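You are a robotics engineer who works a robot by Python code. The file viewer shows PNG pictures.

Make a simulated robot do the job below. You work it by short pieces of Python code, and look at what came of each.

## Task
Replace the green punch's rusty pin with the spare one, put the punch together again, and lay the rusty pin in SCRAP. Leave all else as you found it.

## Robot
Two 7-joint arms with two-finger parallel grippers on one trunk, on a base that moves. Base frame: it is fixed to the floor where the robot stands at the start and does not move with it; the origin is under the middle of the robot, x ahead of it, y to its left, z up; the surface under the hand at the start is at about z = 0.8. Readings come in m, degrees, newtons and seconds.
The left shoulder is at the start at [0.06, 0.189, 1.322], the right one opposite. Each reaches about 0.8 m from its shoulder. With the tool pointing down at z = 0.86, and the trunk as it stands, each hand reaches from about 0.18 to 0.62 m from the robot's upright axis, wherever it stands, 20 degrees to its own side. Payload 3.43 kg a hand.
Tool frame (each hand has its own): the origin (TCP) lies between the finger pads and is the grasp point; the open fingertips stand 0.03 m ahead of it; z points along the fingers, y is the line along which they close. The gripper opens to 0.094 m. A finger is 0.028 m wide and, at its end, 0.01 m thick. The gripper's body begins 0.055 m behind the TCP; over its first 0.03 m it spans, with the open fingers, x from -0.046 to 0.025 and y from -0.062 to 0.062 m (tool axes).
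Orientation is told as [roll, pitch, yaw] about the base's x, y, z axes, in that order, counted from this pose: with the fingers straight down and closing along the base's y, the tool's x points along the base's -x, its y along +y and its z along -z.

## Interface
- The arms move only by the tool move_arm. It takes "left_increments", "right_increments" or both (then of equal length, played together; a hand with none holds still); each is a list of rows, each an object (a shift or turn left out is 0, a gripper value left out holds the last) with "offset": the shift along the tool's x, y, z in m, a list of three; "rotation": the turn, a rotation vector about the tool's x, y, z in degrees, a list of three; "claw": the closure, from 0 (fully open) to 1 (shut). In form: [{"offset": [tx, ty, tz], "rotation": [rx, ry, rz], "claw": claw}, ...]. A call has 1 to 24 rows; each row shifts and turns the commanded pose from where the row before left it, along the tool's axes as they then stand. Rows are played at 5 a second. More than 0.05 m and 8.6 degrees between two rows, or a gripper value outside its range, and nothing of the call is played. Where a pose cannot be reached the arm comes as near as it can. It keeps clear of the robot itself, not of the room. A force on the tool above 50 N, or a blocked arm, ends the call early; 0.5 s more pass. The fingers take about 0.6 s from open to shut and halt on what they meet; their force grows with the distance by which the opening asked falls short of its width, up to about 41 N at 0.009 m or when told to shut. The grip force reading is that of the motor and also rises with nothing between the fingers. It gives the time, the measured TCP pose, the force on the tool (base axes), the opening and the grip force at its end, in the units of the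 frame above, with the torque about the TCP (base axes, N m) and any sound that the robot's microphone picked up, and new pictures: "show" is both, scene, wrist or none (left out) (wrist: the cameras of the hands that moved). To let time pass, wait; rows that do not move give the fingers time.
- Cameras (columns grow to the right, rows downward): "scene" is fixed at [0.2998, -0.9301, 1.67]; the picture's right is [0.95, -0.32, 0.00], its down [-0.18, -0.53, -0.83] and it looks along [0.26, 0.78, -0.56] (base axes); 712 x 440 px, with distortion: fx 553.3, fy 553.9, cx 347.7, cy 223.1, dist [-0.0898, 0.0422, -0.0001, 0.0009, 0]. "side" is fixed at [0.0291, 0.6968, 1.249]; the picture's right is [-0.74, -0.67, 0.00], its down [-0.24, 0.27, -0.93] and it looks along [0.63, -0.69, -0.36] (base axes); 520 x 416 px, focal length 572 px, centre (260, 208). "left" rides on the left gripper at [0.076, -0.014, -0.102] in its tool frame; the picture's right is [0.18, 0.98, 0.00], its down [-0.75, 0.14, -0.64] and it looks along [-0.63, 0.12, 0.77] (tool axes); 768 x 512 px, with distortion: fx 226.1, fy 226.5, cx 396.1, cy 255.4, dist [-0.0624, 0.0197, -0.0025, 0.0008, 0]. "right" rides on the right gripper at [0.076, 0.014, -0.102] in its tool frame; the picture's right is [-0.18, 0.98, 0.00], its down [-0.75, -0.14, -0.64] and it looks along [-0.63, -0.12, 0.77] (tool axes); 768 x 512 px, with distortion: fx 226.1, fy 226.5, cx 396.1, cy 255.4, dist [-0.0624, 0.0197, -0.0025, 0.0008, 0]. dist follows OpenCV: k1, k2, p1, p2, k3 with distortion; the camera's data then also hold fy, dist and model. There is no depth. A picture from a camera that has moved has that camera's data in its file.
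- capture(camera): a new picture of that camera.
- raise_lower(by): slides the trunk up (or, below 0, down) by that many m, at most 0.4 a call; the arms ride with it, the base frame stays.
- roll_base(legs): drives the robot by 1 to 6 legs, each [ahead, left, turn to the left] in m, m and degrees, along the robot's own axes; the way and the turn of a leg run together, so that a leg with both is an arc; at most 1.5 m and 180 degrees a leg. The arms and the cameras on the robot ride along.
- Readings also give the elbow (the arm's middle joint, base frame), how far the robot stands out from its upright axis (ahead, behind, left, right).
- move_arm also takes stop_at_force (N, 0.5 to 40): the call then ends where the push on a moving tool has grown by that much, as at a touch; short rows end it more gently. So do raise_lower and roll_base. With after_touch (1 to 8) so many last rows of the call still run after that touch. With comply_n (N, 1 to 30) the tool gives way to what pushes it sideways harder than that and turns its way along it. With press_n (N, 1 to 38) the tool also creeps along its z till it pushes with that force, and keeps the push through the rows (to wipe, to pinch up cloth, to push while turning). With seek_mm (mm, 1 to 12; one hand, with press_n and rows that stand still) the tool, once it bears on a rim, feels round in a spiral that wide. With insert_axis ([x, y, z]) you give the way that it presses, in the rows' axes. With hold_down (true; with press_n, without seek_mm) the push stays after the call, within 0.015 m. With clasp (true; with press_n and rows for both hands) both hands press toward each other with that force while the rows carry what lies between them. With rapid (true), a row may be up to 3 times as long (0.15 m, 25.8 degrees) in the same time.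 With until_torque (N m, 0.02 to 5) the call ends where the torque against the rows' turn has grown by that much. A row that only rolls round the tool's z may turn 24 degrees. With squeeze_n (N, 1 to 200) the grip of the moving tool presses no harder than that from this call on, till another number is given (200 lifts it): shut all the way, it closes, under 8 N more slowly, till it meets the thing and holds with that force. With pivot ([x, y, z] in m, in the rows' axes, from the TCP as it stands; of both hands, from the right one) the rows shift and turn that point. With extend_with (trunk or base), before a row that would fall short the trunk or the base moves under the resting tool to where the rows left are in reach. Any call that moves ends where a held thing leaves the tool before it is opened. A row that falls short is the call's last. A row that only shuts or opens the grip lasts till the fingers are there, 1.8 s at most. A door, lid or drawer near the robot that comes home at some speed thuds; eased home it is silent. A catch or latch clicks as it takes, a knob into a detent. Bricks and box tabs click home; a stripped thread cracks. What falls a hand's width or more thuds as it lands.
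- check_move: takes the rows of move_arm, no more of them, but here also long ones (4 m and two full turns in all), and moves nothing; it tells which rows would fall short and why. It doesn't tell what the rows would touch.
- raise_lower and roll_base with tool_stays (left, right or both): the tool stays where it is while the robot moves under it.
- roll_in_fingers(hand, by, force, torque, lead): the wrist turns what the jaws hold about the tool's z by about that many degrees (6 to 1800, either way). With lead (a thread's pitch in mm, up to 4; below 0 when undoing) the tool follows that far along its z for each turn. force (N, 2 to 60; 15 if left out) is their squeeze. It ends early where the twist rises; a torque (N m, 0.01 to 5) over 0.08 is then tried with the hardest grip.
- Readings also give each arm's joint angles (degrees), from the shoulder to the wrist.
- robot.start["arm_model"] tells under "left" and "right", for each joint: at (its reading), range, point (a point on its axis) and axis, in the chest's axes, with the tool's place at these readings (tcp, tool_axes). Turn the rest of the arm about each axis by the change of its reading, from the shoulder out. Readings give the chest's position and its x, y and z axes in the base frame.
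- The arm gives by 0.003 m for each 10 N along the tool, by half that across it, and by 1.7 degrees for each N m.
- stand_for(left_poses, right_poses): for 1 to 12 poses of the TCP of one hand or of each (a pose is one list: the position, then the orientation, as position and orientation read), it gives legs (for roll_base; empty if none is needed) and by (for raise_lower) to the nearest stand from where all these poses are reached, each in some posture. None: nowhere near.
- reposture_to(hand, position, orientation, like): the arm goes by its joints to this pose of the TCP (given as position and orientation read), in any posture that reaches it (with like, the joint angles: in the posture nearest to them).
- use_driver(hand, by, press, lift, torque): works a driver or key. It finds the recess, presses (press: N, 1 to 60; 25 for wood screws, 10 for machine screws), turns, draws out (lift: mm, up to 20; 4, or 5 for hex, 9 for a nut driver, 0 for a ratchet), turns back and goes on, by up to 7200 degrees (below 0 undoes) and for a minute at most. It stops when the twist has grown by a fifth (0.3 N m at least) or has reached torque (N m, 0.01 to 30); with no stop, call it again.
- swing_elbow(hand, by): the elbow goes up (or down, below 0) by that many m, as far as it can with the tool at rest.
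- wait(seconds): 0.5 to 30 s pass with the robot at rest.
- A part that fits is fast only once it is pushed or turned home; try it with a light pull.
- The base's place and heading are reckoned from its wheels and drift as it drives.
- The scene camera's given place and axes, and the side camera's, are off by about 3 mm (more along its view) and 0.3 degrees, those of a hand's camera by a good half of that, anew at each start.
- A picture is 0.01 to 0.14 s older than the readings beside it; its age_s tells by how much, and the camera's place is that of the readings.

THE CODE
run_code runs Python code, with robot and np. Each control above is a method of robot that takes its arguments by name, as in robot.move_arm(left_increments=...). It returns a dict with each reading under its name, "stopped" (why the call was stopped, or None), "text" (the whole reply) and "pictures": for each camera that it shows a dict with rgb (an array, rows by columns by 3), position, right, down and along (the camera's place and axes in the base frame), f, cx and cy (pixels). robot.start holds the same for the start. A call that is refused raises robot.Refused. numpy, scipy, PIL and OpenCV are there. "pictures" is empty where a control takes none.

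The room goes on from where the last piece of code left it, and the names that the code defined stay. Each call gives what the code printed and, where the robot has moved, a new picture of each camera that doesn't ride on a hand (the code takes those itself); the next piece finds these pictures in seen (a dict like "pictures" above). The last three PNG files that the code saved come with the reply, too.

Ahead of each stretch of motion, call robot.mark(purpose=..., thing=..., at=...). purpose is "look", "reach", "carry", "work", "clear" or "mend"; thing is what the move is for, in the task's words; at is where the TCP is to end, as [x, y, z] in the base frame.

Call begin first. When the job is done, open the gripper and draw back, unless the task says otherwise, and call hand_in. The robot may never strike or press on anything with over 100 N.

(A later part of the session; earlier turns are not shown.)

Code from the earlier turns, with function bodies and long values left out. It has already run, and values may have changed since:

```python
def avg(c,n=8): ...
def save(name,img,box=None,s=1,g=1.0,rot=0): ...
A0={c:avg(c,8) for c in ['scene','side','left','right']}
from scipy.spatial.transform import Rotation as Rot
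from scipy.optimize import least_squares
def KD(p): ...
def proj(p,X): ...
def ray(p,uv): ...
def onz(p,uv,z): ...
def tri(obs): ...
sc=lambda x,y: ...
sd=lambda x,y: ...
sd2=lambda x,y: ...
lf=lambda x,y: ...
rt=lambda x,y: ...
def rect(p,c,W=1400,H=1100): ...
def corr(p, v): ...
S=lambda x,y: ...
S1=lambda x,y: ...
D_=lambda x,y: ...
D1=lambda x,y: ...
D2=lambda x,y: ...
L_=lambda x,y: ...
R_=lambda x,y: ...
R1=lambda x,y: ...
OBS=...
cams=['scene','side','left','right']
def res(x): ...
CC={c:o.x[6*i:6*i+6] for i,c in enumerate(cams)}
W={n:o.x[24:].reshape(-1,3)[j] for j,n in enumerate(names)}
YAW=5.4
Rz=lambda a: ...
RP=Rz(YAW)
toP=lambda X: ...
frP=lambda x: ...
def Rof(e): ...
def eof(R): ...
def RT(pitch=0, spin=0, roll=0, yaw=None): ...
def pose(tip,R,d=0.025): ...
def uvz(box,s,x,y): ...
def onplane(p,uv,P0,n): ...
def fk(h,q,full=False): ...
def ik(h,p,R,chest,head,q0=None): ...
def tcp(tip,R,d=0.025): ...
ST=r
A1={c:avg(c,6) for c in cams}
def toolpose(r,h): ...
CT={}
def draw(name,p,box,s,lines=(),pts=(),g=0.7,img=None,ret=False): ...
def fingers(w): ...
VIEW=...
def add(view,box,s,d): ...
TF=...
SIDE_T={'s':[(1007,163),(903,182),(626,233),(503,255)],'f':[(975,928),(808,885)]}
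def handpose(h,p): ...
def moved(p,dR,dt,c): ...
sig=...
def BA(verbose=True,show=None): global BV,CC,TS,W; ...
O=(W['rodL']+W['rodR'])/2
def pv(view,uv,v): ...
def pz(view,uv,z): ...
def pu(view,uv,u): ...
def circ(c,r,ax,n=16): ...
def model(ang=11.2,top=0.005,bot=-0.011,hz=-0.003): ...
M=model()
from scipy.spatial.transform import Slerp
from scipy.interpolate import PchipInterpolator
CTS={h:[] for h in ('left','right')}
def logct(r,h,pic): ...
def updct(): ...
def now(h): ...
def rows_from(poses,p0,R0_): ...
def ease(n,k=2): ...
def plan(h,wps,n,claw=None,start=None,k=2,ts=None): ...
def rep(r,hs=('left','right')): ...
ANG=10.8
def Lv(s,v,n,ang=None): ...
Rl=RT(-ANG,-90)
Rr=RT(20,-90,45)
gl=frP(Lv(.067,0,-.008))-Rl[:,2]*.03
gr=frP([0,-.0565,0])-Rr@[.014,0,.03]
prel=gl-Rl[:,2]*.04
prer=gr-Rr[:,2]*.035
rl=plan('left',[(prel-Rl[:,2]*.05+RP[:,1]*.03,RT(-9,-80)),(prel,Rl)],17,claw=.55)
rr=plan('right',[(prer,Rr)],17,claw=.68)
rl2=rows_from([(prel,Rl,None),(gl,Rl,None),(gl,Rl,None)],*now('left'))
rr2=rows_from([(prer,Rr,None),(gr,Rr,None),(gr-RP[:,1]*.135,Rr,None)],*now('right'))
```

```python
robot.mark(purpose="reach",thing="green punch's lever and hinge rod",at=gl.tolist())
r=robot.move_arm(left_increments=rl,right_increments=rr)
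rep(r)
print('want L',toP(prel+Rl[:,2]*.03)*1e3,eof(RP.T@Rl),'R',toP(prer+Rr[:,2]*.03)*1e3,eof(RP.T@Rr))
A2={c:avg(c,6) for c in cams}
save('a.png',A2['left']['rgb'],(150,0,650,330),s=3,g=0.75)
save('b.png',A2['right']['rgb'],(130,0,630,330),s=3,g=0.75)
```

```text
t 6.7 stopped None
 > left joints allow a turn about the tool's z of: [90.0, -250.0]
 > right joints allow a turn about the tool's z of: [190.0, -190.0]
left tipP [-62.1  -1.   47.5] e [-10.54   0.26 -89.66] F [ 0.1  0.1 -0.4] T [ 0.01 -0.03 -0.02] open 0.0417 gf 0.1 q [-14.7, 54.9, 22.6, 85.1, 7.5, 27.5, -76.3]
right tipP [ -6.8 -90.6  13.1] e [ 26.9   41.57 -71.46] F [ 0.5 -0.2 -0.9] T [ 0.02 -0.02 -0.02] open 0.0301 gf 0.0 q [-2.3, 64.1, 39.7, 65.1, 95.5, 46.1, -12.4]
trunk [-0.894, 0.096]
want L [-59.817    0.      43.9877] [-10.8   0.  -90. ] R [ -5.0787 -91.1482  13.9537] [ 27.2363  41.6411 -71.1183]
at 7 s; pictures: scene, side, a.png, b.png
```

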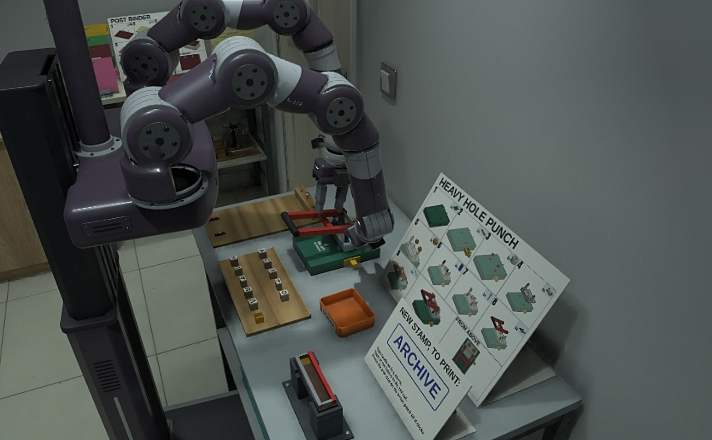

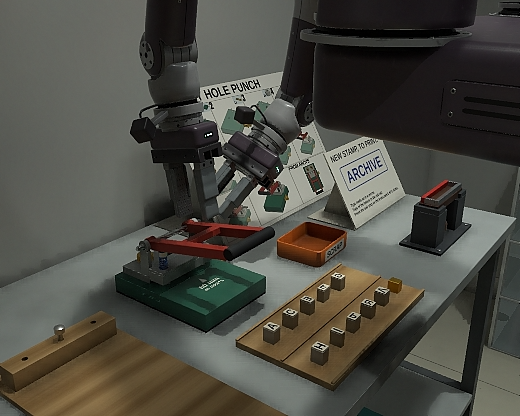

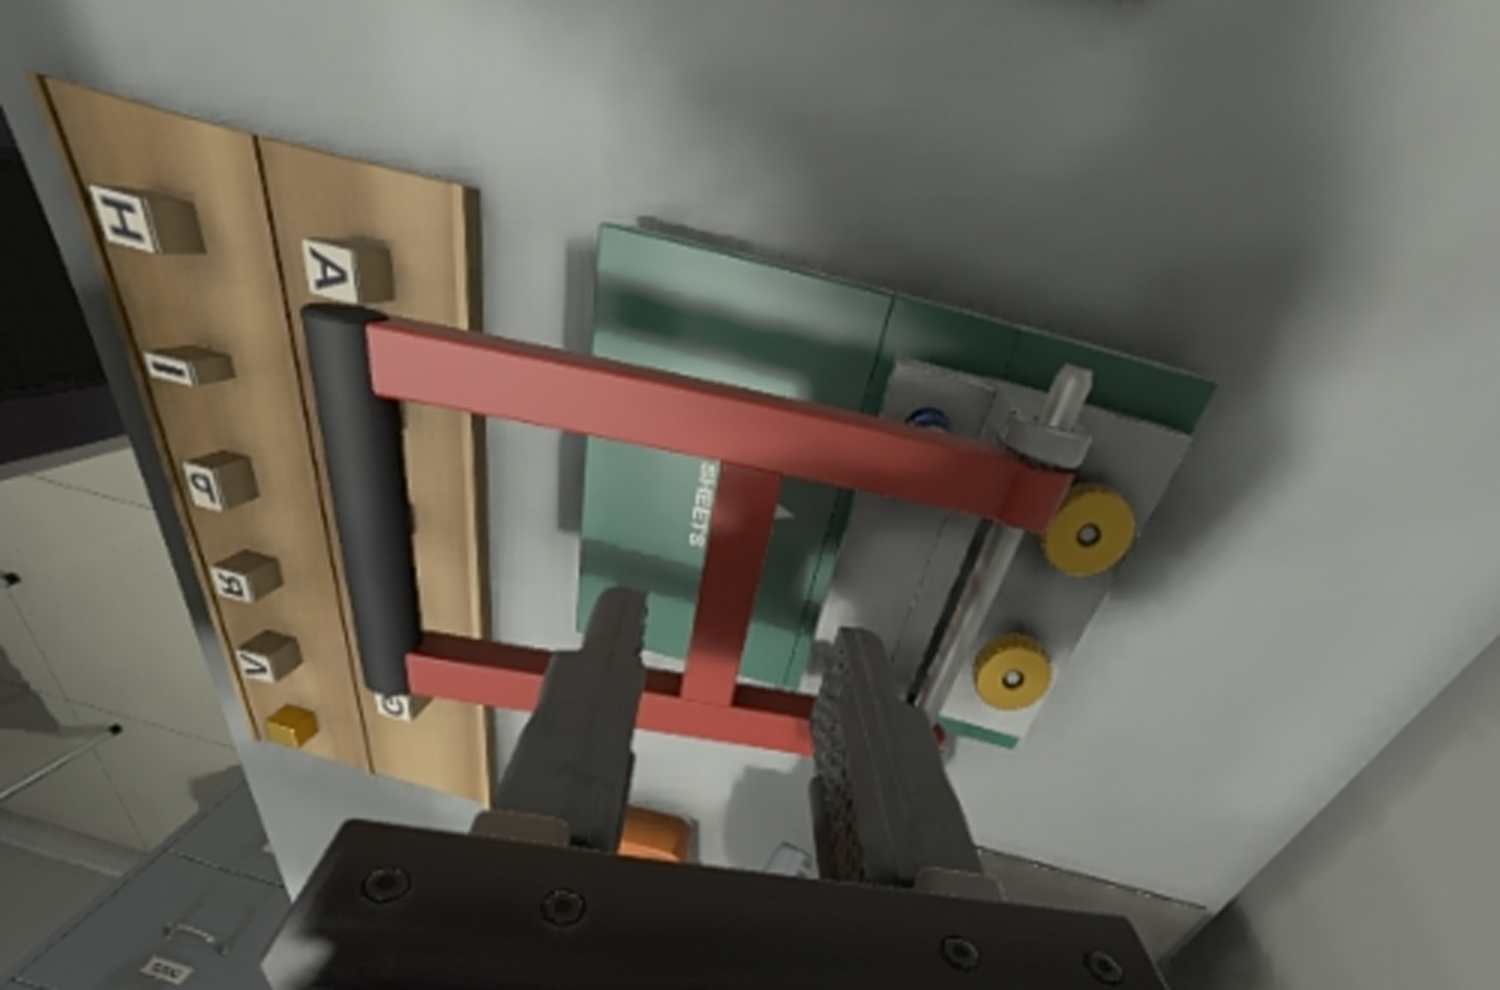

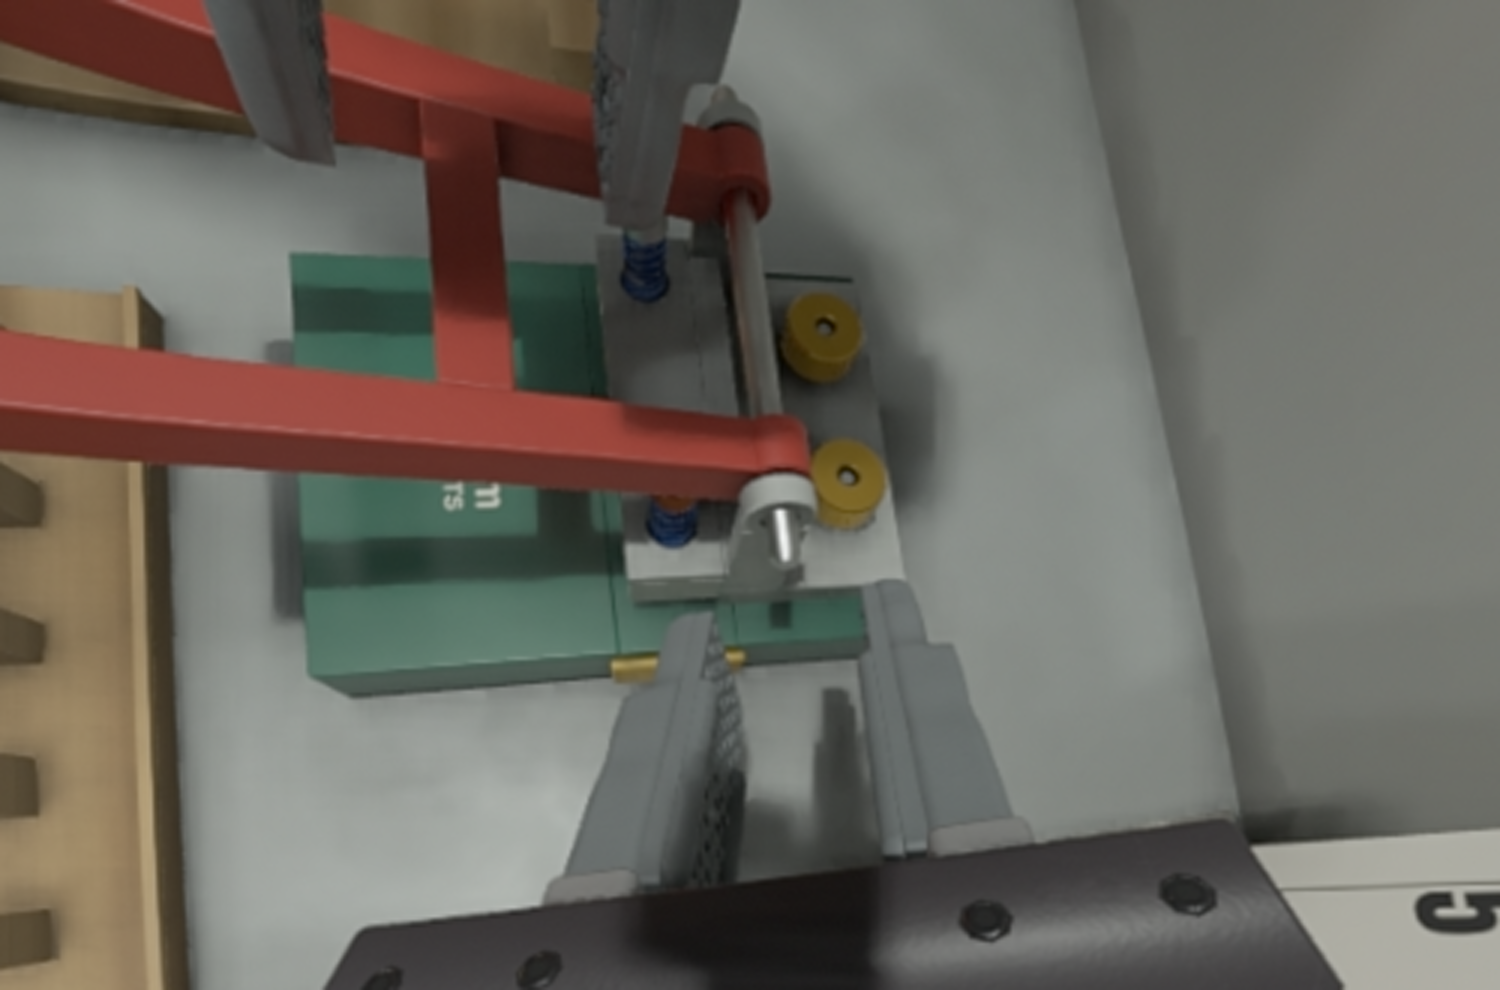

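```python
print(r['text'])
for h in CTS: print([a for a,b in CTS[h]])
save('a.png',A2['left']['rgb'],(335,65,565,265),s=7,g=0.7)
save('b.png',A2['right']['rgb'],(260,15,440,225),s=7,g=0.7)
save('c.png',A2['right']['rgb'],(335,125,435,215),s=14,g=0.8)
```

```text
t: 6.7
left_position: [0.624, 0.1869, 0.9619]
left_orientation: [-10.5, 0.2, -84.3]
left_contact_force: [0.1, 0.1, -0.4]
left_wrist_torque: [0.01, -0.03, -0.02]
left_opening: 0.0417
left_grasp_force: 0.1
left_joint angles: [-14.7, 54.9, 22.6, 85.1, 7.5, 27.5, -76.3]
left_elbow: [0.547, 0.221, 1.4136]
right_position: [0.6754, 0.079, 0.9215]
right_orientation: [26.9, 41.7, -66.1]
right_contact_force: [0.5, -0.2, -0.9]
right_wrist_torque: [0.02, -0.02, -0.02]
right_opening: 0.0301
right_grasp_force: 0.0
right_joint angles: [-2.3, 64.1, 39.7, 65.1, 95.5, 46.1, -12.4]
right_elbow: [0.5513, -0.0721, 1.3158]
left joints allow a turn about the tool's z of: [90.0, -250.0]
right joints allow a turn about the tool's z of: [190.0, -190.0]
trunk travel left (down, up): [-0.894, 0.096]
robot x, y, heading: [0.203, 0.1063, -0.1]
stands out: [0.515, 0.262, 0.269, 0.26]
chest position: [0.2078, 0.1065, 1.3207]
chest axes: [[1.0, -0.0033, -0.0024], [0.0033, 1.0, 0.0002], [0.0024, -0.0002, 1.0]]
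[array([ 0.0781, -0.0117, -0.1005]), array([ 0.0779, -0.0118, -0.1017]), array([ 0.0779, -0.0143, -0.1036])]
[array([ 0.0768,  0.0172, -0.102 ]), array([ 0.0746,  0.0149, -0.103 ]), array([ 0.0765,  0.0154, -0.1012])]
at 7 s; pictures: a.png, b.png, c.png
```

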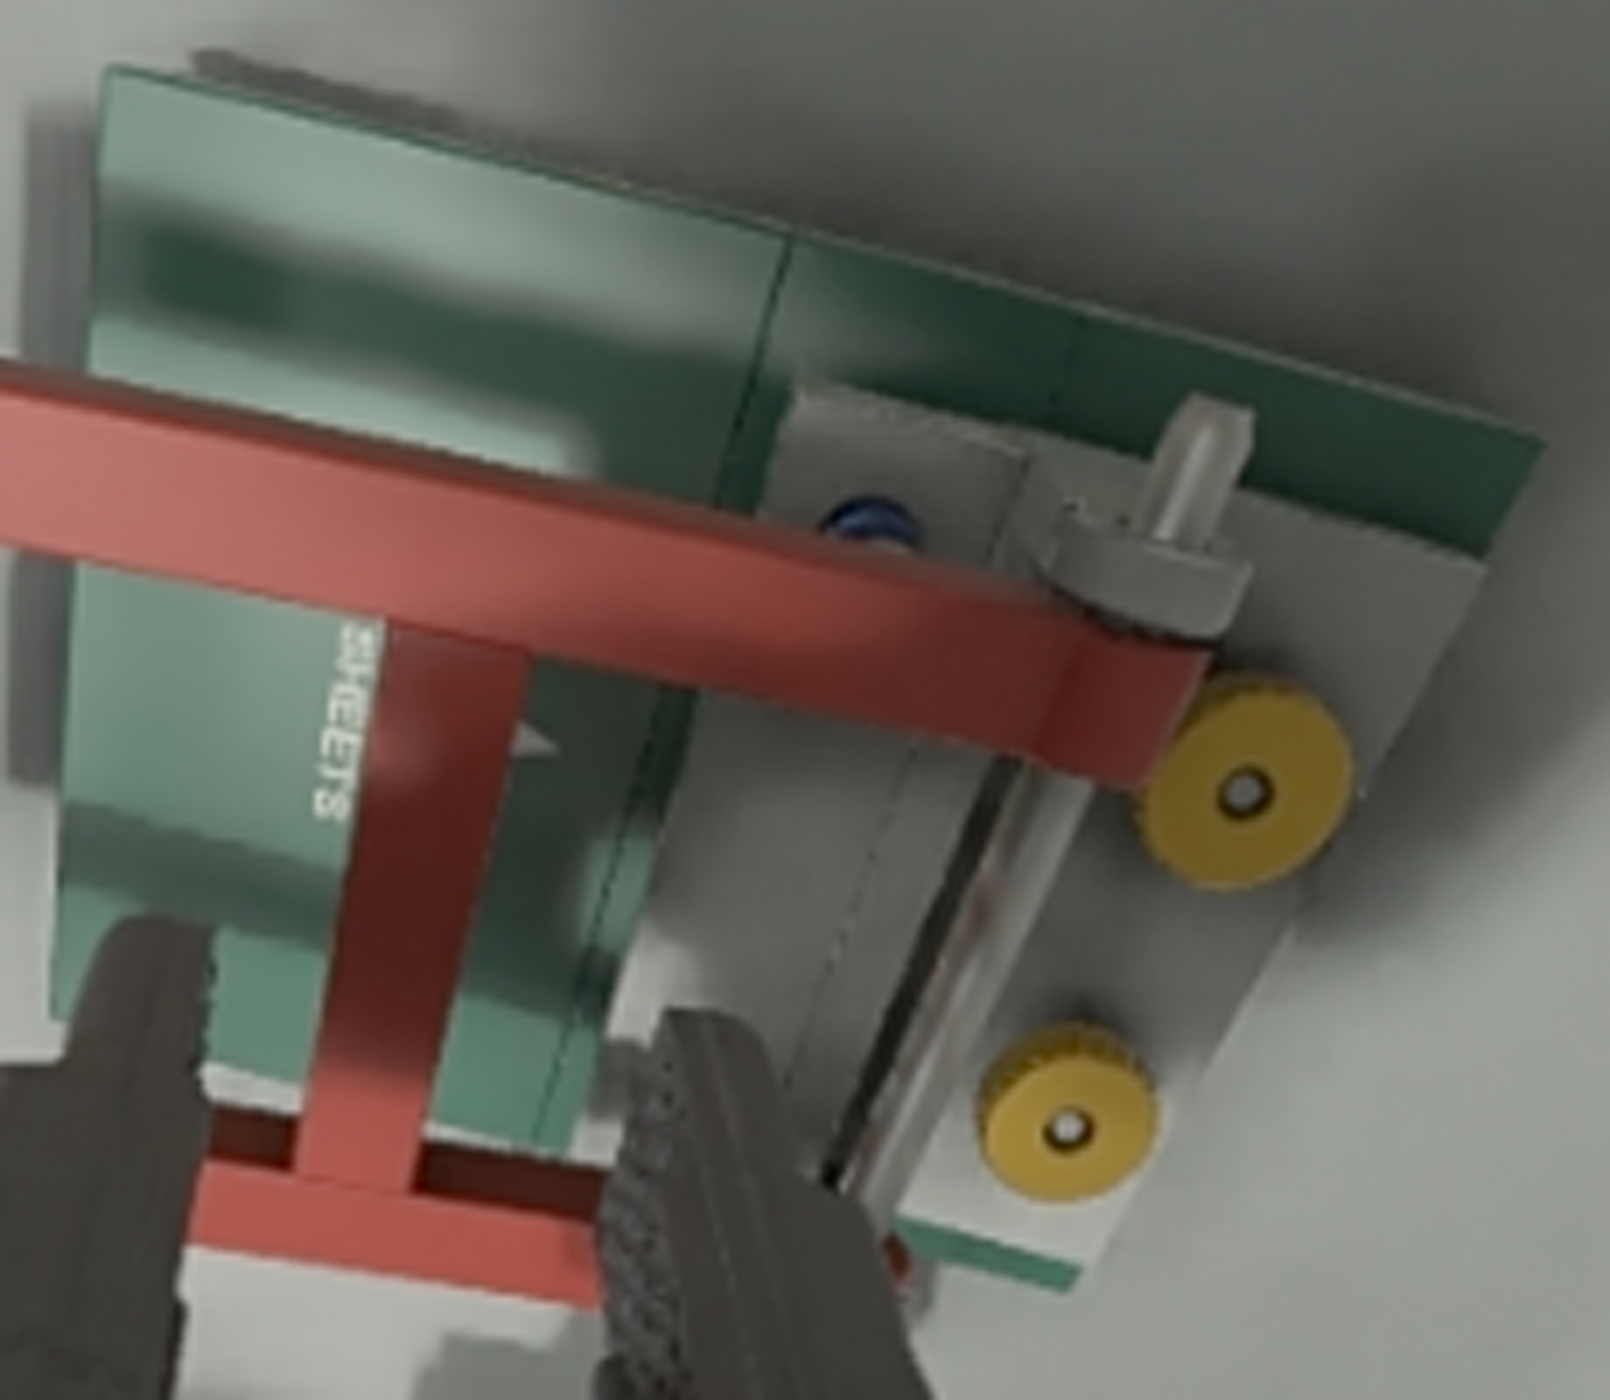

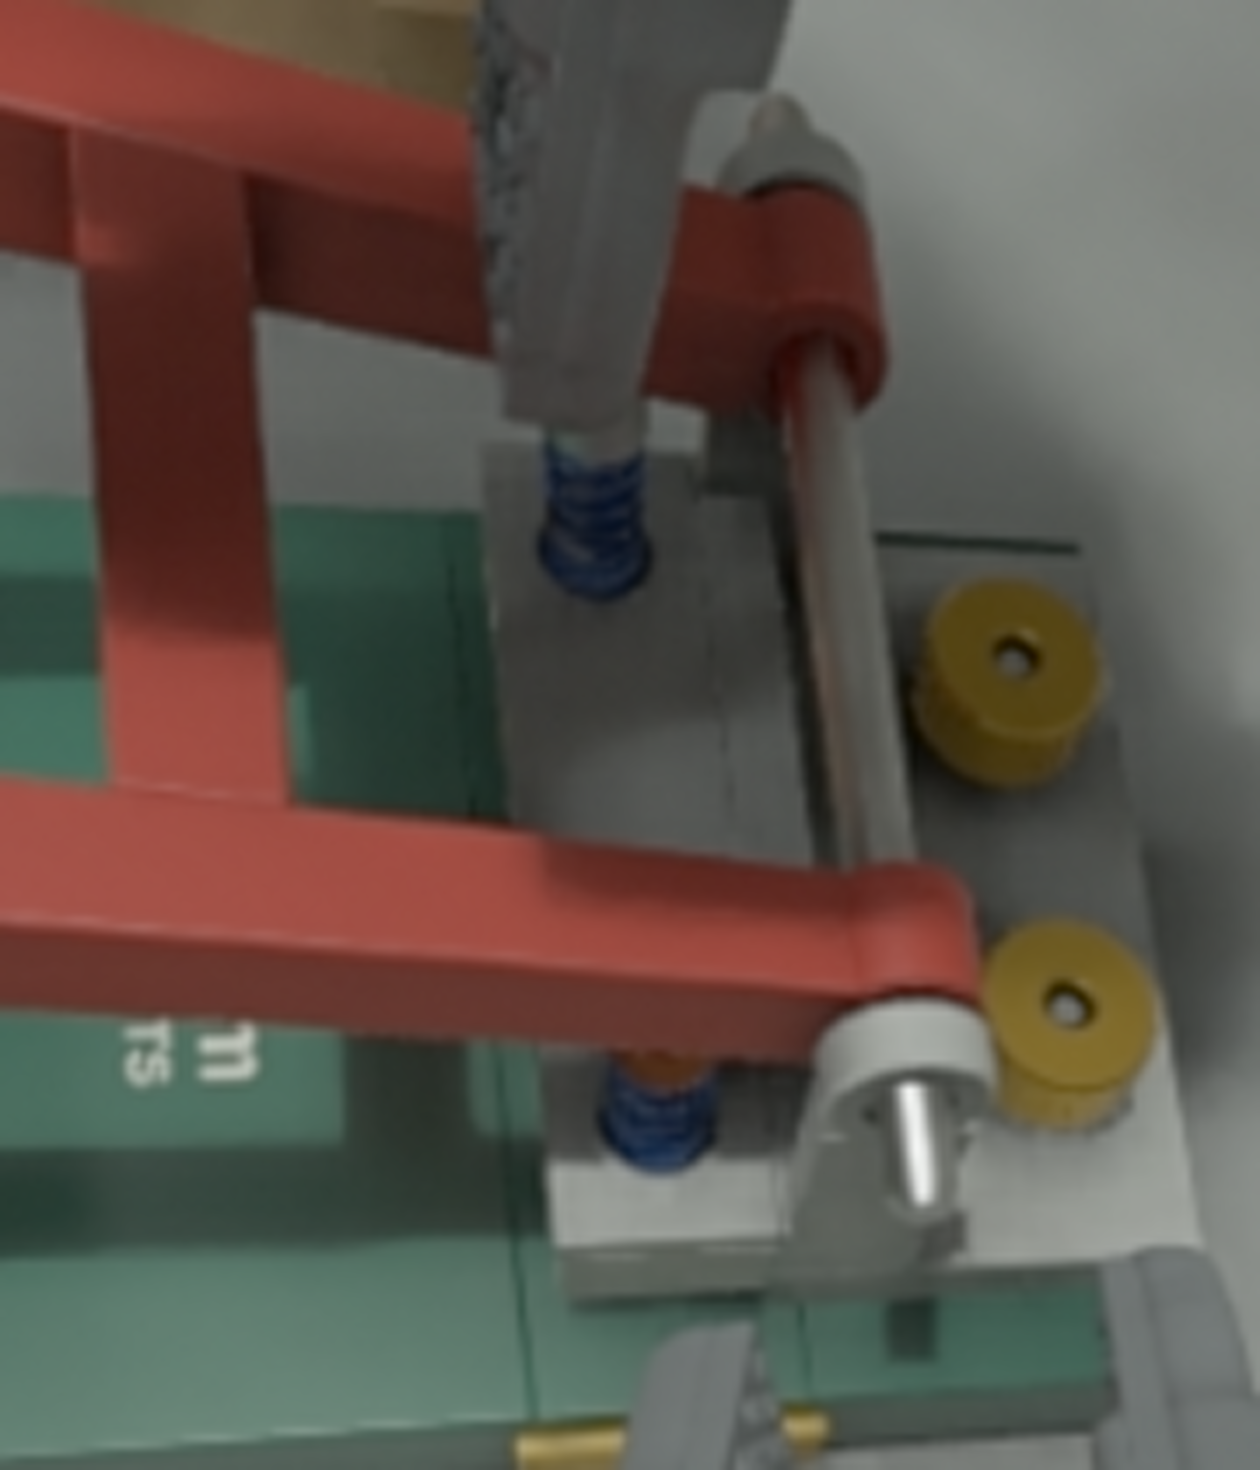

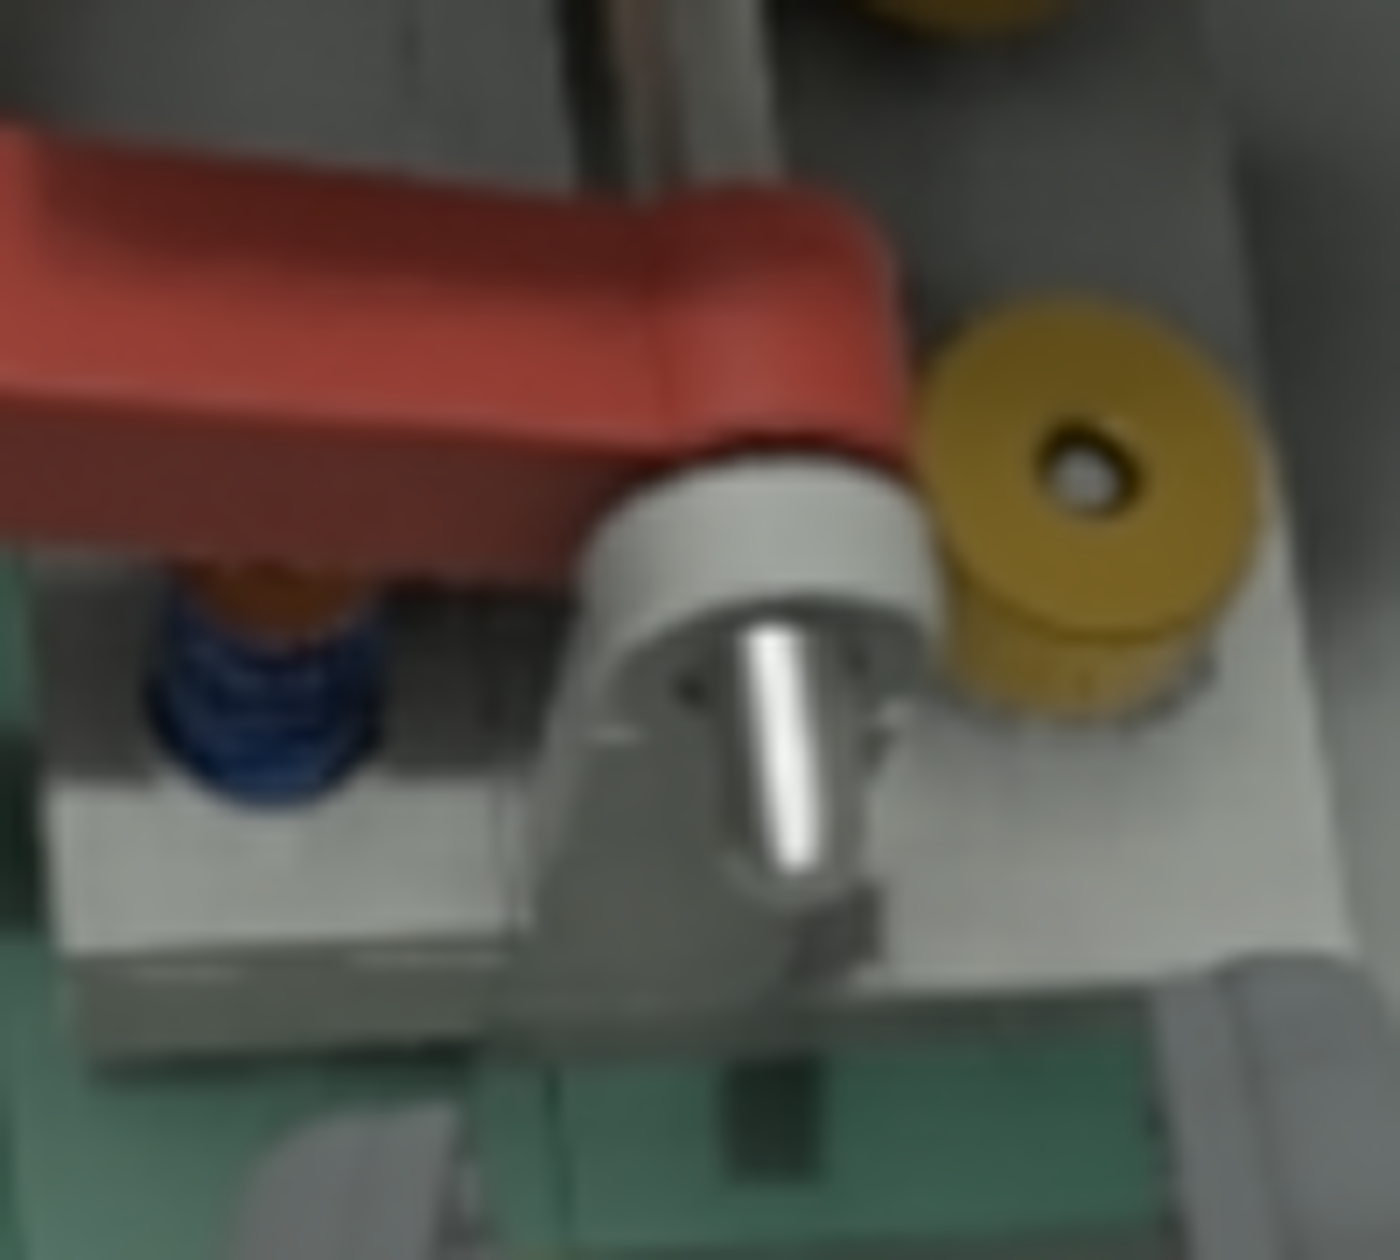

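```python
updct()
VIEW['L2']=('left',A2['left'],1); VIEW['R2']=('right',A2['right'],1)
add('L2',(335,65),7,{'bnlt':(106,66),'bflt':(1548,441),'bnrt':(50,1016),'xNL':(386,619),'xFL':(532,654),'xNR':(295,1174),'xFR':(414,1193),'nutL':(1245,792),'nutR':(1068,1128),'rodL':(1223,403),'hfl':(1484,568)})
add('L2',(150,0),3,{'H':(123,218),'I':(168,368),'P':(201,489),'R':(230,585),'V':(255,666),'A':(331,270)})
add('R2',(260,15),7,{'xNL':(68,126),'xFL':(245,174),'xNR':(108,785),'xFR':(293,809),'nutL':(1016,657),'nutR':(1070,1005),'rodR':(924,1210),'hnr':(553,1250)})
add('R2',(130,0),3,{'bnlt':(290,253),'bnrt':(308,674),'bnrb':(352,697)})
add('L1',(140,105),9,{'hfl':(1233,856)})
add('R1',(425,65),8,{'hnr':(258,937)})
BA()
```

```text
scene [-2.9886 -0.2784 10.3549] [-0.316   0.2092 -0.06  ]
side [-1.2996  1.4896 -2.9705] [ 0.0892 -0.0588  0.1832]
left [-0.5404  0.062  -4.819 ] [ 0.0848  0.0297 -0.0356]
right [-1.5118 -0.4361  2.7587] [-0.0602 -0.0578 -0.2652]
odo [1.6452 0.8614 0.2867] [ 0.0021 -0.0006 -0.0462] tool [ 0.0235  0.0215  0.0391 -0.0623  0.0138  0.0297] cost 108.01988478530964 473
left [-0.8199 -0.5159  0.4094] [-0.0438 -0.0403 -0.0346]
right [1.5749 0.2941 0.2186] [ 0.0624 -0.049  -0.0264]
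L1 [-0.495  -0.3356  0.2464] [-0.0752 -0.0288 -0.0553]
R1 [-0.6757  0.6579 -0.6871] [ 0.105   0.0873 -0.0407]
L2 [ 1.3599  0.5111 -1.2973] [ 0.078  -0.0105  0.0057]
R2 [ 0.2523 -1.2122  0.4637] [-0.1365 -0.0089  0.2221]
toolres [-0.1  0.1 -0.1  0.  -0.4 -0.4 -0.3  0.1  0.9  0.2  1.5  0.7  0.5  0.   0.1 -0.3 -0.4  0.3 -0.2 -0.1  0.1 -0.  -0.2  0.1  2.3 -0.8  2.  -0.7 -0.9  0.2 -0.6
  0.2  0.2  0.4  0.2  0.3  0.2 -0.1  0.  -0.1 -0.3 -1.3 -0.6 -1.9]
H [0.3761 0.2073 0.8298] [-0.2994  0.0427 -0.058 ] [('left', [-0.6, -0.1])]
I [0.3799 0.1634 0.8299] [-0.2998 -0.0014 -0.058 ] []
P [0.3838 0.1201 0.8301] [-0.3    -0.0449 -0.0578] [('left', [-0.9, -0.2]), ('L2', [0.3, -0.8])]
R [0.3877 0.0763 0.83  ] [-0.3002 -0.0888 -0.0579] []
V [0.3921 0.0326 0.8302] [-0.3    -0.1328 -0.0577] []
A [0.4494 0.2141 0.8297] [-0.2258  0.0425 -0.0581] []
C [0.4533 0.1702 0.829 ] [-0.2261 -0.0015 -0.0588] [('left', [-0.6, -0.0])]
E [0.4572 0.1268 0.8294] [-0.2262 -0.0451 -0.0585] []
G [0.4653 0.0393 0.8295] [-0.2265 -0.133  -0.0584] []
bnrt [0.549  0.1131 0.8273] [-0.1362 -0.0673 -0.0605] [('R2', [-0.1, 0.6])]
bnlt [0.5363 0.2506 0.8271] [-0.1358  0.0707 -0.0607] []
spare [0.6232 0.4169 0.8496] [-0.0337  0.2281 -0.0383] [('left', [0.1, 0.5])]
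holeL [0.619  0.4669 0.8324] [-0.0332  0.2783 -0.0555] []
holeR [0.628  0.3676 0.8319] [-0.0336  0.1786 -0.0559] []
scr1 [ 0.4131 -0.2022  0.805 ] [-0.3012 -0.3685 -0.0829] [('left', [0.1, -0.7])]
scr2 [ 0.4767 -0.1961  0.8055] [-0.2373 -0.3684 -0.0823] [('side', [0.0, -0.6])]
tabNL [0.2818 0.4988 0.7992] [-0.3659  0.3417 -0.0886] []
tabNR [ 0.371  -0.4644  0.7989] [-0.3677 -0.6256 -0.089 ] []
postBL [0.7014 0.0448 0.8063] [ 0.0092 -0.1497 -0.0815] [('right', [-0.8, -0.3])]
postTL [0.8519 0.0611 1.0631] [ 0.1605 -0.1476  0.1752] []
cardBL [ 0.5783 -0.1866  0.8051] [-0.1352 -0.3685 -0.0828] [('scene', [-0.5, 0.3]), ('left', [0.6, 0.9])]
cardTL [ 0.6605 -0.181   0.9407] [-0.0529 -0.3707  0.0528] [('side', [-1.2, 0.3])]
boardNR [0.3349 0.3071 0.8044] [-0.331   0.1459 -0.0834] [('left', [-0.1, 1.0])]
boardNL [0.3183 0.4739 0.8051] [-0.3319  0.3135 -0.0828] [('scene', [-0.7, 0.1])]
rodL [0.669  0.2613 0.8889] [-0.0028  0.0688  0.001 ] []
rodR [0.6811 0.1263 0.8895] [-0.0034 -0.0666  0.0017] [('scene', [-0.2, 1.0])]
hanR [0.523  0.1318 0.9184] [-0.1603 -0.0463  0.0306] [('side', [-0.1, -0.5])]
hanL [0.5142 0.2277 0.9183] [-0.16    0.05    0.0304] [('scene', [-0.7, -0.5]), ('side', [-0.0, -0.7]), ('right', [-0.8, -0.5])]
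bnrb [0.5495 0.1134 0.7981] [-0.1357 -0.0671 -0.0897] []
bnlb [0.537  0.2513 0.7988] [-0.1351  0.0714 -0.089 ] []
rackNLt [0.6021 0.4896 0.8309] [-0.0478  0.3024 -0.0569] []
rackNRt [0.6166 0.3412 0.8296] [-0.0474  0.1534 -0.0583] []
xNR [0.6063 0.1544 0.9068] [-0.0753 -0.0317  0.0189] [('scene', [0.6, -0.0]), ('side', [-0.6, -0.3])]
xFR [0.6211 0.1555 0.904 ] [-0.0603 -0.032   0.0162] [('scene', [0.7, 0.3]), ('side', [1.4, 0.1])]
xNL [0.6002 0.2206 0.9066] [-0.0751  0.0348  0.0187] [('side', [-2.5, 0.1])]
xFL [0.615  0.2216 0.9041] [-0.0603  0.0344  0.0162] [('R1', [-0.4, -0.6]), ('side', [-0.7, 0.1])]
nutR [0.709  0.1713 0.8545] [ 0.0286 -0.0245 -0.0333] []
nutL [0.7043 0.2227 0.8543] [ 0.0288  0.0271 -0.0335] []
bflt [0.7231 0.268  0.8299] [ 0.0517  0.0704 -0.058 ] []
hfl [0.7203 0.2539 0.8414] [ 0.0476  0.0567 -0.0465] []
hnr [0.6422 0.1355 0.8515] [-0.0412 -0.0539 -0.0363] [('R1', [0.9, 0.1])]
at 7 s; pictures: none, as the robot has not moved
```

```python
PAIRS=[('bnlt','bnrt'),('bnlb','bnrb'),('rodL','rodR'),('xNL','xNR'),('xFL','xFR'),('nutL','nutR'),('hanL','hanR'),('sprL','sprR')]
add('R2',(260,15),7,{'sprL':(595,551),'sprR':(658,1122)})
add('L1',(140,105),9,{'sprL':(1011,487),'sprR':(553,451)})
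OBS['xNL']=[o for o in OBS['xNL'] if o[0]!='side']; OBS['xFR']=[o for o in OBS['xFR'] if o[0]!='side']
def BA(verbose=True,show=None):
    global CC,BV,W,TS
    names=[n for n in OBS if len(OBS[n])>=2]; hv=[v for v in VIEW if VIEW[v][0] in ('left','right')]
    X0=np.array([tri([(VIEW[c][1],uv) for c,uv in OBS[n]])[0] for n in names]); ix={n:j for j,n in enumerate(names)}
    byv={v:([j for j,n in enumerate(names) for c,uv in OBS[n] if c==v],np.array([uv for n in names for c,uv in OBS[n] if c==v])) for v in VIEW}
    n0=24+6+6+6*len(hv)
    def build(x):
        cc={c:x[6*i:6*i+6] for i,c in enumerate(cams)}; od=x[24:30]; vs={}
        for v,(c,p,ep) in VIEW.items():
            q=corr(p,cc[c])
            if v in hv:
                e=x[36+6*hv.index(v):42+6*hv.index(v)]; q=moved(q,Rot.from_rotvec(e[3:]).as_matrix(),e[:3],q['position'])
            if ep==0: q=moved(q,Rot.from_rotvec(od[3:]).as_matrix(),od[:3],np.array([.2,.1,0]))
            vs[v]=q
        return cc,vs
    def res(x):
        cc,vs=build(x); X=x[n0:].reshape(-1,3); xs,y1,y2,zs,fx,fz=x[30:36]
        r=[cc[c]/sig[c] for c in cams]+[x[24:30]/[.005,.005,.0005,.0005,.0005,.008],(x[36:n0].reshape(-1,6)/([.002]*3+[np.radians(.25)]*3)).ravel(),[(xs-.025)/.002,(fx-.014)/.0005,(fz-.03)/.0002]]
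        Sx=np.array([[xs,-y2,zs],[xs,-y1,zs],[xs,y1,zs],[xs,y2,zs]]); Fx=np.array([[fx,-.047,fz],[-fx,-.047,fz],[fx,.047,fz],[-fx,.047,fz]])
        for h in TF:
            q=corr(CT[h],cc[h])
            r.append(((proj(q,Sx)-[uvz((240,170),5,*a) for a in TF[h]['s']])/.5).ravel())
            r.append(((proj(q,Fx)-[uvz((240,170),5,*a) for a in TF[h]['f']])/.4).ravel())
        p,R=handpose('left',A0['left']); q=corr(A0['side'],cc['side']); e=x[36:42]; dR=Rot.from_rotvec(e[3:]).as_matrix(); c0=A0['left']['position']; p=dR@(p-c0)+c0+e[:3]; R=dR@R
        r.append(((proj(q,Sx@R.T+p)-[uvz((160,60),8,*a) for a in SIDE_T['s']])/.6).ravel())
        r.append(((proj(q,Fx[:2]@R.T+p)-[uvz((160,60),8,*a) for a in SIDE_T['f']])/.8).ravel())
        for v,(j,uv) in byv.items():
            if len(j): r.append(((proj(vs[v],X[j])-uv)/.35).ravel())
        G=lambda n:X[ix[n]]
        dv=sum(G(a)-G(b) for a,b in PAIRS+[('H','V'),('A','G'),('holeL','holeR')]); dv[2]=0; dv/=np.linalg.norm(dv); du=np.array([dv[1],-dv[0],0])
        mids=np.array([(G(a)+G(b))@dv/2 for a,b in PAIRS]); r.append((mids-mids.mean())/.00015)
        for a,b in PAIRS+[('H','V'),('A','G'),('holeL','holeR')]: d=G(a)-G(b); r.append([d@du/.0001,d[2]/.0001])
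        zz=np.array([G(n)[2] for n in 'HIPRVACEG']); r.append((zz-zz.mean())/.0001)
        d=G('bflt')-G('bnlt'); r.append([d@dv/.0002,d[2]/.0002,(np.linalg.norm(G('sprL')-G('sprR'))-.08)/.0001,(np.linalg.norm(G('holeL')-G('holeR'))-.1)/.0002])
        return np.concatenate(r)
    x0=np.r_[np.zeros(n0),X0.ravel()]; x0[30:36]=[.025,.022,.04,-.065,.014,.03]
    o=least_squares(res,x0,x_scale=1e-3,max_nfev=8)
    o=least_squares(res,o.x,x_scale=1e-3,loss='soft_l1',f_scale=2,max_nfev=15)
    CC,BV=build(o.x); W.update({n:o.x[n0:].reshape(-1,3)[j] for j,n in enumerate(names)}); TS=o.x[30:36]
    global O,RP,YAW
    dv=sum(W[a]-W[b] for a,b in PAIRS); YAW=np.degrees(np.arctan2(-dv[0],dv[1])); RP=Rz(YAW); O=(W['rodL']+W['rodR'])/2
    if verbose:
        print('O',O,'YAW',YAW)
        for c in cams: print(c,CC[c][:3]*1e3,np.degrees(CC[c][3:]))
        print('odo',o.x[24:27]*1e3,np.degrees(o.x[27:30]),'tool',TS,'cost',o.cost,len(o.fun))
        for i,v in enumerate(hv): print(v,o.x[36+6*i:39+6*i]*1e3,np.degrees(o.x[39+6*i:42+6*i]))
        k=24+6+6*len(hv)+3; print('toolres',o.fun[k:k+44].round(1))
        for n in (show or names): print(n,(toP(W[n])*1e3).round(1),[(c,np.round(proj(BV[c],W[n])[0]-uv,1).tolist()) for c,uv in OBS[n] if np.abs(proj(BV[c],W[n])[0]-uv).max()>.5])
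BA()
```

```text
O [0.6755 0.1941 0.8887] YAW 5.236006580195713
scene [-2.5075  0.4292 11.4655] [-0.3488  0.2147 -0.002 ]
side [-0.1847  1.6312 -2.1983] [0.0949 0.0535 0.1408]
left [-0.7484 -0.3501 -3.7486] [ 0.1378 -0.0901 -0.0085]
right [-1.6023 -0.7857  3.8289] [-0.06   -0.1504 -0.2621]
odo [1.6879 0.7441 0.008 ] [ 0.0022  0.0002 -0.0412] tool [ 0.0233  0.0214  0.0389 -0.0614  0.0137  0.03  ] cost 117.5649067933359 520
left [-0.9439 -0.9546  0.7688] [-0.0639 -0.0696 -0.0915]
right [2.6942 0.0249 0.4625] [ 0.0724  0.0278 -0.0301]
L1 [-1.3657 -0.7595  0.7166] [-0.0834 -0.1059 -0.0646]
R1 [-1.2461  1.037  -0.937 ] [ 0.0501 -0.0359 -0.0659]
L2 [ 1.9602  1.0495 -1.1043] [ 0.0791  0.0098 -0.0794]
R2 [ 0.4587 -1.4842  1.193 ] [-0.1664  0.0037  0.2609]
toolres [-0.   0.1  0.   0.  -0.5 -0.5 -0.6  0.  -0.1 -0.1  0.8  0.6  1.2  0.2  0.4 -0.4 -0.7  0.5 -0.2 -0.   0.2 -0.  -0.2  0.   1.8 -0.9  1.4 -0.8 -0.7  0.3 -0.5
  0.3  0.2  0.4  0.2  0.3  0.2  0.1  0.   0.1  0.2 -2.1  0.  -2.7]
H [-296.1   40.4  -59.7] []
I [-296.4   -3.7  -59.7] []
P [-296.4  -47.1  -59.7] [('left', [-0.8, -0.2]), ('L2', [0.4, -0.7])]
R [-296.5  -91.   -59.7] []
V [-296.1 -135.   -59.7] []
A [-222.6   40.5  -59.7] []
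C [-222.8   -3.6  -59.7] [('left', [-0.8, 0.1])]
E [-222.8  -47.1  -59.7] []
G [-222.6 -134.8  -59.7] []
bnrt [-132.7  -68.9  -62. ] []
bnlt [-132.7   69.   -62. ] []
spare [-31.3 226.7 -39.6] []
holeL [-31. 277. -57.] []
holeR [-31.1 177.  -57. ] []
scr1 [-296.3 -370.3  -84.6] [('left', [0.2, -0.6])]
scr2 [-232.5 -370.1  -84.3] [('side', [0.1, -0.5])]
tabNL [-363.7  338.9  -90.1] []
tabNR [-361.8 -627.   -90.7] []
postBL [  13.1 -150.4  -83.4] [('right', [-0.7, -0.2])]
postTL [ 164.  -148.1  173.8] []
cardBL [-130.6 -369.8  -84.5] [('scene', [-0.6, 0.3]), ('left', [0.6, 0.8])]
cardTL [ -48.6 -371.8   51.1] [('side', [-1.0, 0.3])]
boardNR [-328.4  143.3  -84.7] [('left', [-0.2, 0.7])]
boardNL [-329.4  310.9  -84.5] [('scene', [-0.6, 0.1])]
rodL [-0.  67.6 -0. ] []
rodR [  0.  -67.6   0. ] [('scene', [-0.2, 1.0])]
hanR [-157.1  -48.    29. ] []
hanL [-157.1   48.2   29. ] [('scene', [-0.7, -0.5]), ('side', [-0.0, -0.7]), ('right', [-0.6, -0.6])]
bnrb [-132.1  -69.   -90.8] []
bnlb [-132.    69.3  -90.8] []
rackNLt [-45.8 300.9 -58.2] []
rackNRt [-44.8 151.9 -59.6] []
xNR [-72.1 -33.1  17.4] [('scene', [0.6, 0.0]), ('side', [-0.5, -0.2])]
xFR [-57.2 -33.2  14.8] [('scene', [0.6, 0.3])]
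xNL [-72.1  33.3  17.4] []
xFL [-57.3  33.1  14.8] [('side', [-0.7, 0.2])]
nutR [ 31.9 -25.6 -34.7] []
nutL [ 31.9  25.9 -34.7] []
bflt [ 55.8  69.  -62. ] []
hfl [ 50.7  55.5 -48.1] []
hnr [-37.9 -55.3 -37.6] [('R1', [0.7, 0.2])]
sprL [-23.7  40.  -35.6] []
sprR [-23.7 -40.  -35.6] []
at 7 s; pictures: none, as the robot has not moved
```

```python
CTC={h:corr(CT[h],CC[h]) for h in CT}
def vispose(h,cam):
    K,D,Rc,C=KD(cam); K,D,Rt,Ct=KD(CTC[h]); R=Rc.T@Rt; return C-R@Ct,R
def showp(tag,p,R): print(tag,'tipP',(toP(p+R[:,2]*.03)*1e3).round(1),'e',eof(RP.T@R).round(2))
VL=vispose('left',BV['L2']); VR=vispose('right',BV['R2']); showp('L',*VL); showp('R',*VR)
def model(ang=10.8,top=0.0037,bot=-0.0103,hz=-0.001,lever=True,rod=True):
    L=[]; f=lambda s,v,n:Lv(s,v,n,ang)
    if lever:
        for v in (-.047,-.033,.033,.047):
            L+=[[f(.008,v,top),f(.08,v,top),f(.152,v,top)],[f(.008,v,bot),f(.08,v,bot),f(.152,v,bot)]]
        for s in (.059,.074): L+=[[f(s,-.033,top),f(s,.033,top)]]
        for sg in (-1,1): L+=[circ(f(.16,sg*.048,hz),.008,'v'),circ([0,sg*.033,0],.0075,'v')]
    for sg in (-1,1):
        L+=[circ([0,sg*.055,0],.009,'v'),circ([-.024,sg*.04,-.014],.006,'z'),circ([-.024,sg*.04,-.036],.0075,'z')]
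        if rod: L+=[circ([0,sg*.0675,0],.002,'v')]
    if rod: L+=[[[0,-.0675,0],[0,.0675,0]]]
    return [np.array([frP(x) for x in l]) for l in L]
fw=lambda w,V:[np.array(L)@V[1].T+V[0] for L in fingers(w)]
M=model()+fw(.0417,VL)+fw(.0301,VR)
draw('a.png',BV['L2'],(240,65,565,275),5,M)
draw('b.png',BV['R2'],(40,0,450,250),4,M)
draw('c.png',BV['side'],(125,165,285,295),9,M,img=A2['side']['rgb'],g=.55)
```

```text
L tipP [-56.8  -1.5  44.4] e [-10.53   0.32 -89.59]
R tipP [ -3.7 -94.2  13.5] e [ 26.81  41.46 -71.11]
at 7 s; pictures: a.png, b.png, c.png
```

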